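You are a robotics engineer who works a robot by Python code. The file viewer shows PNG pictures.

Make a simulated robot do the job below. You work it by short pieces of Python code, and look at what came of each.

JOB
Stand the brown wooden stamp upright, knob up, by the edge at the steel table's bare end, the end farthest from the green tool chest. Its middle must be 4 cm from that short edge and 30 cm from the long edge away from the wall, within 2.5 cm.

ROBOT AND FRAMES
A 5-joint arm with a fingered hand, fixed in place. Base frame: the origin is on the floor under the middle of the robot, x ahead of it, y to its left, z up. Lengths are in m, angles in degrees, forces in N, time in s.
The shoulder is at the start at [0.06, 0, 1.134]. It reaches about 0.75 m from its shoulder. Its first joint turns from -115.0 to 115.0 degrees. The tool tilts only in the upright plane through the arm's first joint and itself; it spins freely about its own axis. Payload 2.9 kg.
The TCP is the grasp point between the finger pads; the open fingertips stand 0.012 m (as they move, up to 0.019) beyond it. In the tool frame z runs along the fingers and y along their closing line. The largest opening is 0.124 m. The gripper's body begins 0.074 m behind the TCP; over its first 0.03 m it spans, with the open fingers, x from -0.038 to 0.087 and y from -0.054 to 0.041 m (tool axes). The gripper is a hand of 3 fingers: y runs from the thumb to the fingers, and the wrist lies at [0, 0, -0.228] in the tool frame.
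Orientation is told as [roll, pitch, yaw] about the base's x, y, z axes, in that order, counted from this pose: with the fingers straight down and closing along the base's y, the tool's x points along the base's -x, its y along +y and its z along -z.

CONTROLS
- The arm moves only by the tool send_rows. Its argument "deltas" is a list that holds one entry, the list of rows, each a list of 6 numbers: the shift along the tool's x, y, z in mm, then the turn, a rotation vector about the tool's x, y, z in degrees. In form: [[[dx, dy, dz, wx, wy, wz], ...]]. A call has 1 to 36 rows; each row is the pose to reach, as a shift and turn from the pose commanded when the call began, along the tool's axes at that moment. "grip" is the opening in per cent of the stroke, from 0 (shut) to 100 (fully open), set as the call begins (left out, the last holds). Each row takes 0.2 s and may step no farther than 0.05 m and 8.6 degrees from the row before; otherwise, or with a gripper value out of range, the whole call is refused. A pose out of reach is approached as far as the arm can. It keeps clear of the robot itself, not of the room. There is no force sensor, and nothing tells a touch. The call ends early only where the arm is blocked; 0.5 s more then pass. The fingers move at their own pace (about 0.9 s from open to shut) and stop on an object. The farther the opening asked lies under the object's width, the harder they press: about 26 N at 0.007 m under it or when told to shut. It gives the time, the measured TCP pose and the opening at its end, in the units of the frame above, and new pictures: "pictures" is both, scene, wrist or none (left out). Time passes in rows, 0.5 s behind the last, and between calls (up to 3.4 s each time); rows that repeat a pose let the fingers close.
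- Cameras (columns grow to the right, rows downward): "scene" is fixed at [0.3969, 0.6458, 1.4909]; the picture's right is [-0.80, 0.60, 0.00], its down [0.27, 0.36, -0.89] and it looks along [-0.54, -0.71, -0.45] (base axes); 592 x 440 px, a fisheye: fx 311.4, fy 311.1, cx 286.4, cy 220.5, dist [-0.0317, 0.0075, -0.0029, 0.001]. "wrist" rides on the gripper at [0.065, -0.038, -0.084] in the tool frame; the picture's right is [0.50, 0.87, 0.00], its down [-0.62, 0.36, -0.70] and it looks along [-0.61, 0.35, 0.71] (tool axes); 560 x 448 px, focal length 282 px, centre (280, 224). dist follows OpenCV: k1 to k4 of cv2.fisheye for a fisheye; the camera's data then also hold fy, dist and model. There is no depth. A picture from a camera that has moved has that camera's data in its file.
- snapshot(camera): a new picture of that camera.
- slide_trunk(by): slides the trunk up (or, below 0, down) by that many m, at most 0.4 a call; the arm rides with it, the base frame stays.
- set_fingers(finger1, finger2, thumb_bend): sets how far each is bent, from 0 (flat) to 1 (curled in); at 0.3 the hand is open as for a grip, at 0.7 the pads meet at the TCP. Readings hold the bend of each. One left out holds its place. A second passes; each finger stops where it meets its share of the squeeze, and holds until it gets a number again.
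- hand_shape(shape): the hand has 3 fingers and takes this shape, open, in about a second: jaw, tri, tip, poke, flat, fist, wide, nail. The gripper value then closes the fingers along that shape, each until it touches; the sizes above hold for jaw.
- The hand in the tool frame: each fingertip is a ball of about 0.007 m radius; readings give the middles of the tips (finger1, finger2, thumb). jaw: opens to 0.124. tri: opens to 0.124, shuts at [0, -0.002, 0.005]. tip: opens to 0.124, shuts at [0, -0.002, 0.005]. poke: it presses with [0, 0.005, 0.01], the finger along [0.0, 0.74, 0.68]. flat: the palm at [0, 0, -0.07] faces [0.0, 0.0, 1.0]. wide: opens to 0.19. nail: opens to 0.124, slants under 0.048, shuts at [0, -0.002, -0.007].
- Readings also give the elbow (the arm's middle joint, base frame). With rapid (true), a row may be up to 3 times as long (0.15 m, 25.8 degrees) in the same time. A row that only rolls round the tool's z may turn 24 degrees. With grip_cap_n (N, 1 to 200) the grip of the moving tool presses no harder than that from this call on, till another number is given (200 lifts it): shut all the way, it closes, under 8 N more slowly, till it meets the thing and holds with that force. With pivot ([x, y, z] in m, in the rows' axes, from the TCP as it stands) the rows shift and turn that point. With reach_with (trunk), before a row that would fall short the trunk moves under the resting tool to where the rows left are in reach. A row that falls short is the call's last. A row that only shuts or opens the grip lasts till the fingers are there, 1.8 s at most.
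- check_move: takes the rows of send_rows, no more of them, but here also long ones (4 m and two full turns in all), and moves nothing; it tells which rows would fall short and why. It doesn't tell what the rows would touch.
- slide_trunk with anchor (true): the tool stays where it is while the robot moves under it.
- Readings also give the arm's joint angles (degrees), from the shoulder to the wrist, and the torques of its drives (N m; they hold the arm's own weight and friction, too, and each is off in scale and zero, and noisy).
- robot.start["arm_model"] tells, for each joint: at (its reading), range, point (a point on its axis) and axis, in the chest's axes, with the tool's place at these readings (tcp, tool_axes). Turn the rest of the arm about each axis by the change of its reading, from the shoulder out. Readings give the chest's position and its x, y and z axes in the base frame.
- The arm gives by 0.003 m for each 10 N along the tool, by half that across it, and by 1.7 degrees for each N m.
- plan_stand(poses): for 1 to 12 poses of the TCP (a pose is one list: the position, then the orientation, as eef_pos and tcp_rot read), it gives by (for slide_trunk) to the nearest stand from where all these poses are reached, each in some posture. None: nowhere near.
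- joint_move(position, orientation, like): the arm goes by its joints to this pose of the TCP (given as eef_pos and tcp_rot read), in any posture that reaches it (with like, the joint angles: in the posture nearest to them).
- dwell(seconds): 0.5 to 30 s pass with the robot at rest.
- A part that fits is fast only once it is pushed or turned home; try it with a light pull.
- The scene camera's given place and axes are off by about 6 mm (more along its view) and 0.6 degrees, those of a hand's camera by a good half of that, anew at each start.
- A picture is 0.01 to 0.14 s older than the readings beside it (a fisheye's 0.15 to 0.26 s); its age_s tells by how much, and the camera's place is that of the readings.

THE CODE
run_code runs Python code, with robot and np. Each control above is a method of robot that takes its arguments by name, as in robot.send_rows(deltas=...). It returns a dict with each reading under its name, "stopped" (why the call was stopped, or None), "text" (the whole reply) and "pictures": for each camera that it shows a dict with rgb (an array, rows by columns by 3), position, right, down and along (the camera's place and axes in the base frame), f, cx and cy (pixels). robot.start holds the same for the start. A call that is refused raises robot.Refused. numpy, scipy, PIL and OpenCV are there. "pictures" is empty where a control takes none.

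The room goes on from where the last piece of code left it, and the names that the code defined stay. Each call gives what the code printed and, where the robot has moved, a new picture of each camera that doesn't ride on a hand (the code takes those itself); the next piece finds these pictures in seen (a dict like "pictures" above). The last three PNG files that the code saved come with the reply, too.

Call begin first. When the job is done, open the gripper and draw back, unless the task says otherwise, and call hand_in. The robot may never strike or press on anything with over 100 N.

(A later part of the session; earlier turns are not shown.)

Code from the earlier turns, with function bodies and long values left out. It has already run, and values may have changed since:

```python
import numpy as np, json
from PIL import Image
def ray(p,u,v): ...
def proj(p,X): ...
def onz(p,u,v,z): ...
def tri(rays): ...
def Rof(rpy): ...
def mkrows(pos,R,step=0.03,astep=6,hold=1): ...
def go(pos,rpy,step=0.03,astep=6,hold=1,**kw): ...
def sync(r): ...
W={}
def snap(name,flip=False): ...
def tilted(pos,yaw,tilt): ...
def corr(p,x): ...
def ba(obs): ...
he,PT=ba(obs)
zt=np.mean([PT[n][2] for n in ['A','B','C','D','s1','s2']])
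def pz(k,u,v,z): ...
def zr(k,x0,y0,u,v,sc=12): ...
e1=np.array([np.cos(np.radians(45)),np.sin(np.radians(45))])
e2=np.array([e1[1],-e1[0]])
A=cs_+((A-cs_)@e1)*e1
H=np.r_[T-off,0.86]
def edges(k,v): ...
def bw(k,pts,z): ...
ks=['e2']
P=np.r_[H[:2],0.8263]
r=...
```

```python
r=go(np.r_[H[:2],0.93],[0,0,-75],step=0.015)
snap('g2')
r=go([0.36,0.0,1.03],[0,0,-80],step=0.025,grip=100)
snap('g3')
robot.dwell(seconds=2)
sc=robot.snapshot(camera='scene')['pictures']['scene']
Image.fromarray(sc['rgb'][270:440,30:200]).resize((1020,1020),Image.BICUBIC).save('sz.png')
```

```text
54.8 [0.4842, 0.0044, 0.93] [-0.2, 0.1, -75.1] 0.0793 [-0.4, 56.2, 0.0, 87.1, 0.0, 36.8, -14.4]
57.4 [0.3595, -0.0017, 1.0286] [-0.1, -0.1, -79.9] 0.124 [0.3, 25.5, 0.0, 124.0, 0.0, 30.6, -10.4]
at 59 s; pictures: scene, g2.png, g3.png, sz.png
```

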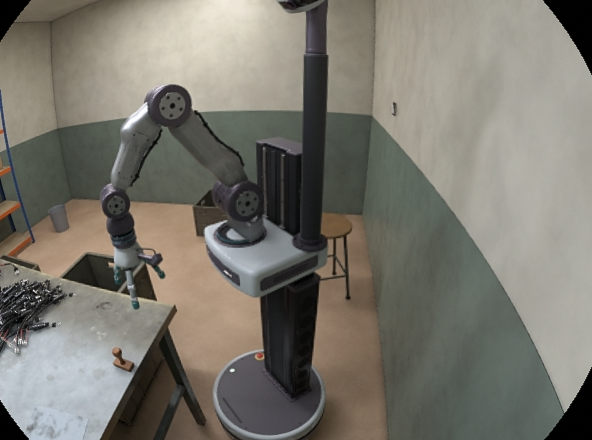

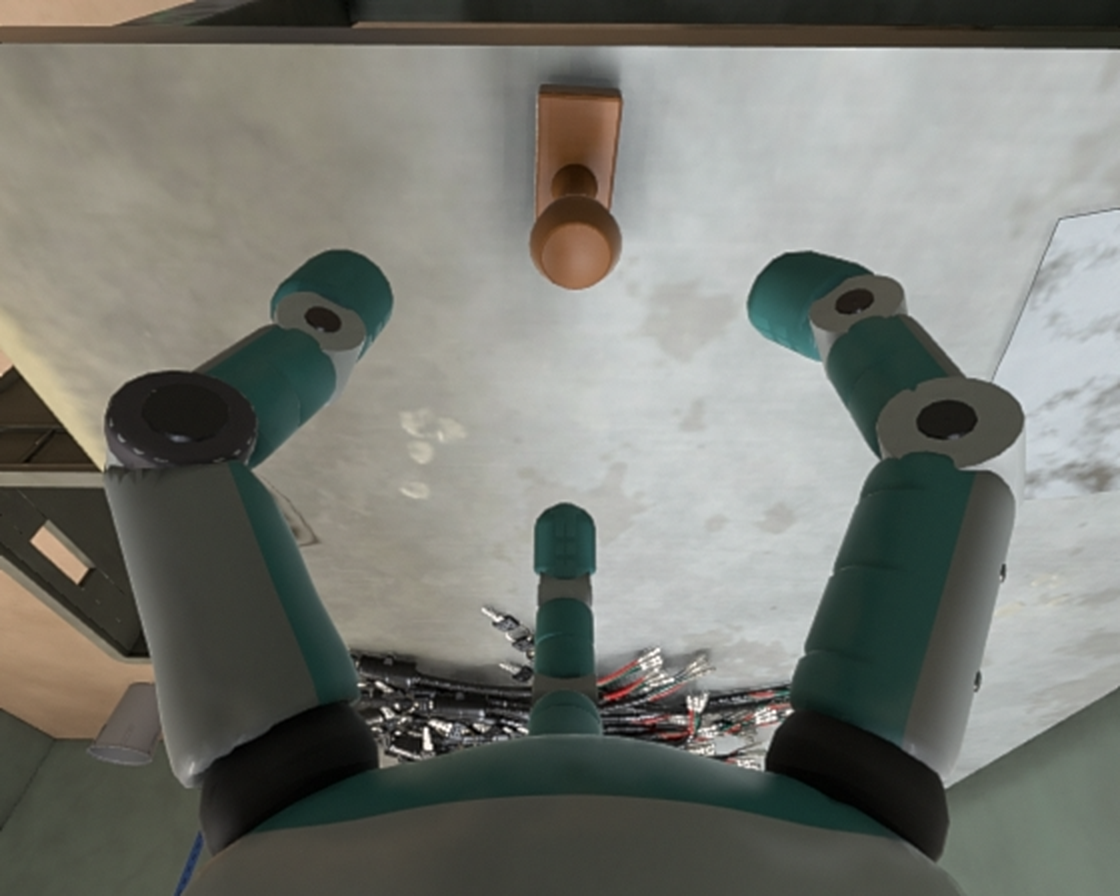

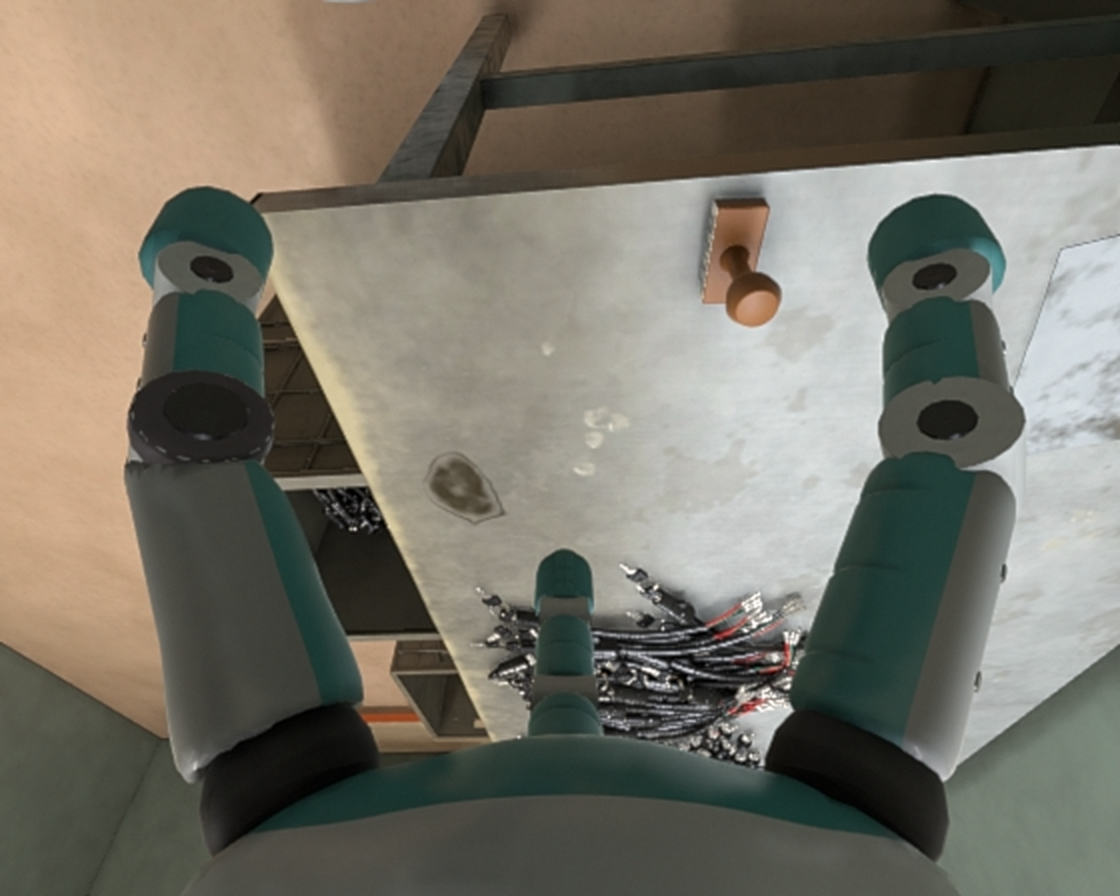

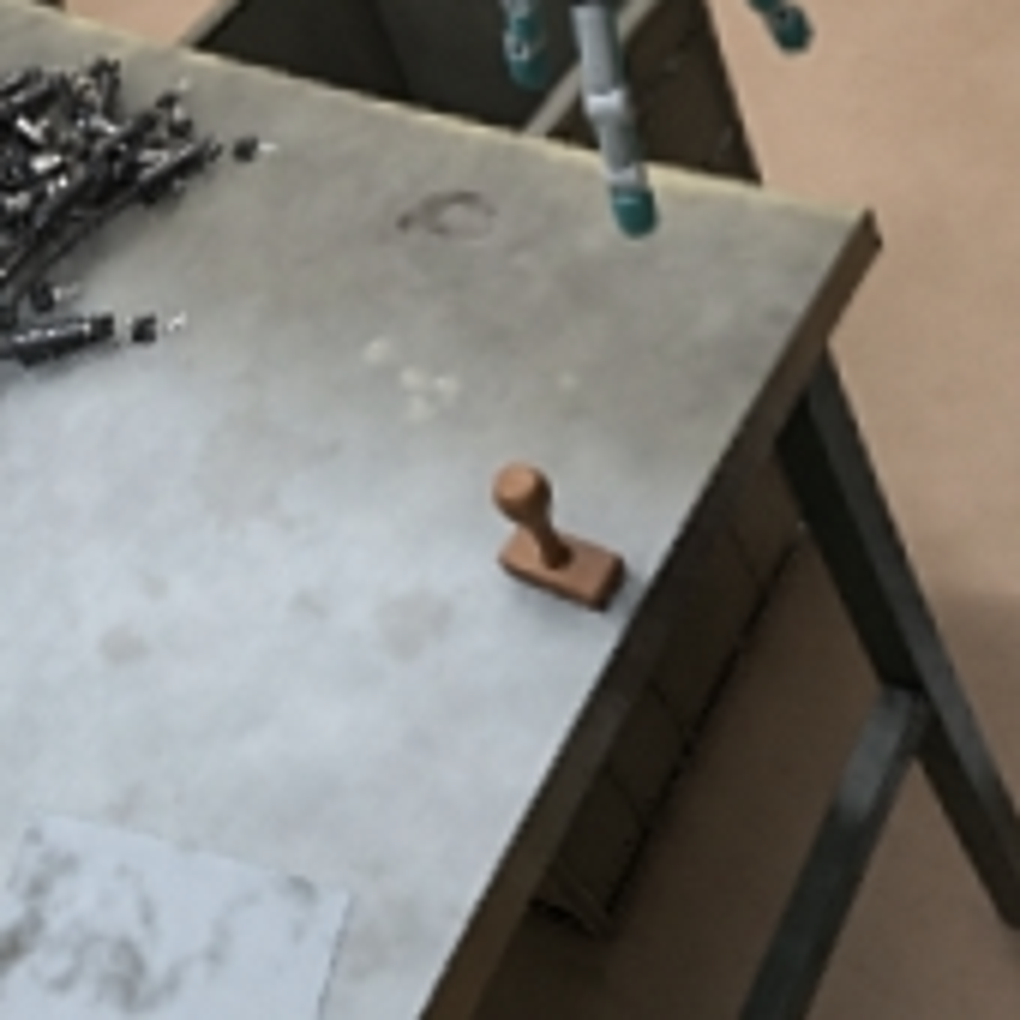

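```python
X,e=tri([ray(corr(W[k],he),u/2,v/2) for k,(u,v) in {'g1':(580,490),'g2':(575,243),'g3':(753,298)}.items()])
print('knob',X,e,(X[:2]-A)@e1,(X[:2]-A)@e2)
def dl(P,a,b):
    d=(b-a)[:2];d/=np.linalg.norm(d); v=(P-a)[:2]; return abs(d[0]*v[1]-d[1]*v[0])
c=pz('g3',734,259,0.7925)
print('g3 short',dl(c,pz('g3',270,212,zt),pz('g3',1120,145,zt)),'long',dl(c,pz('g3',274,285,zt),pz('g3',490,738,zt)))
c=pz('g2',574,183,0.7925); print('g2 short',dl(c,pz('g2',0,43,zt),pz('g2',1120,48,zt)))
```

```text
knob [0.48499688 0.00606724 0.84055625] [np.float64(0.0005069867869407959), np.float64(0.0008893115713268656), np.float64(0.0009137116472400782)] 0.29798763717836046 0.039555296865378606
g3 short 0.04075851886309756 long 0.2957513904149604
g2 short 0.038964268535050264
at 59 s; pictures: none, as the robot has not moved
```

Request:
hand_in()

```text
Handed in.
```

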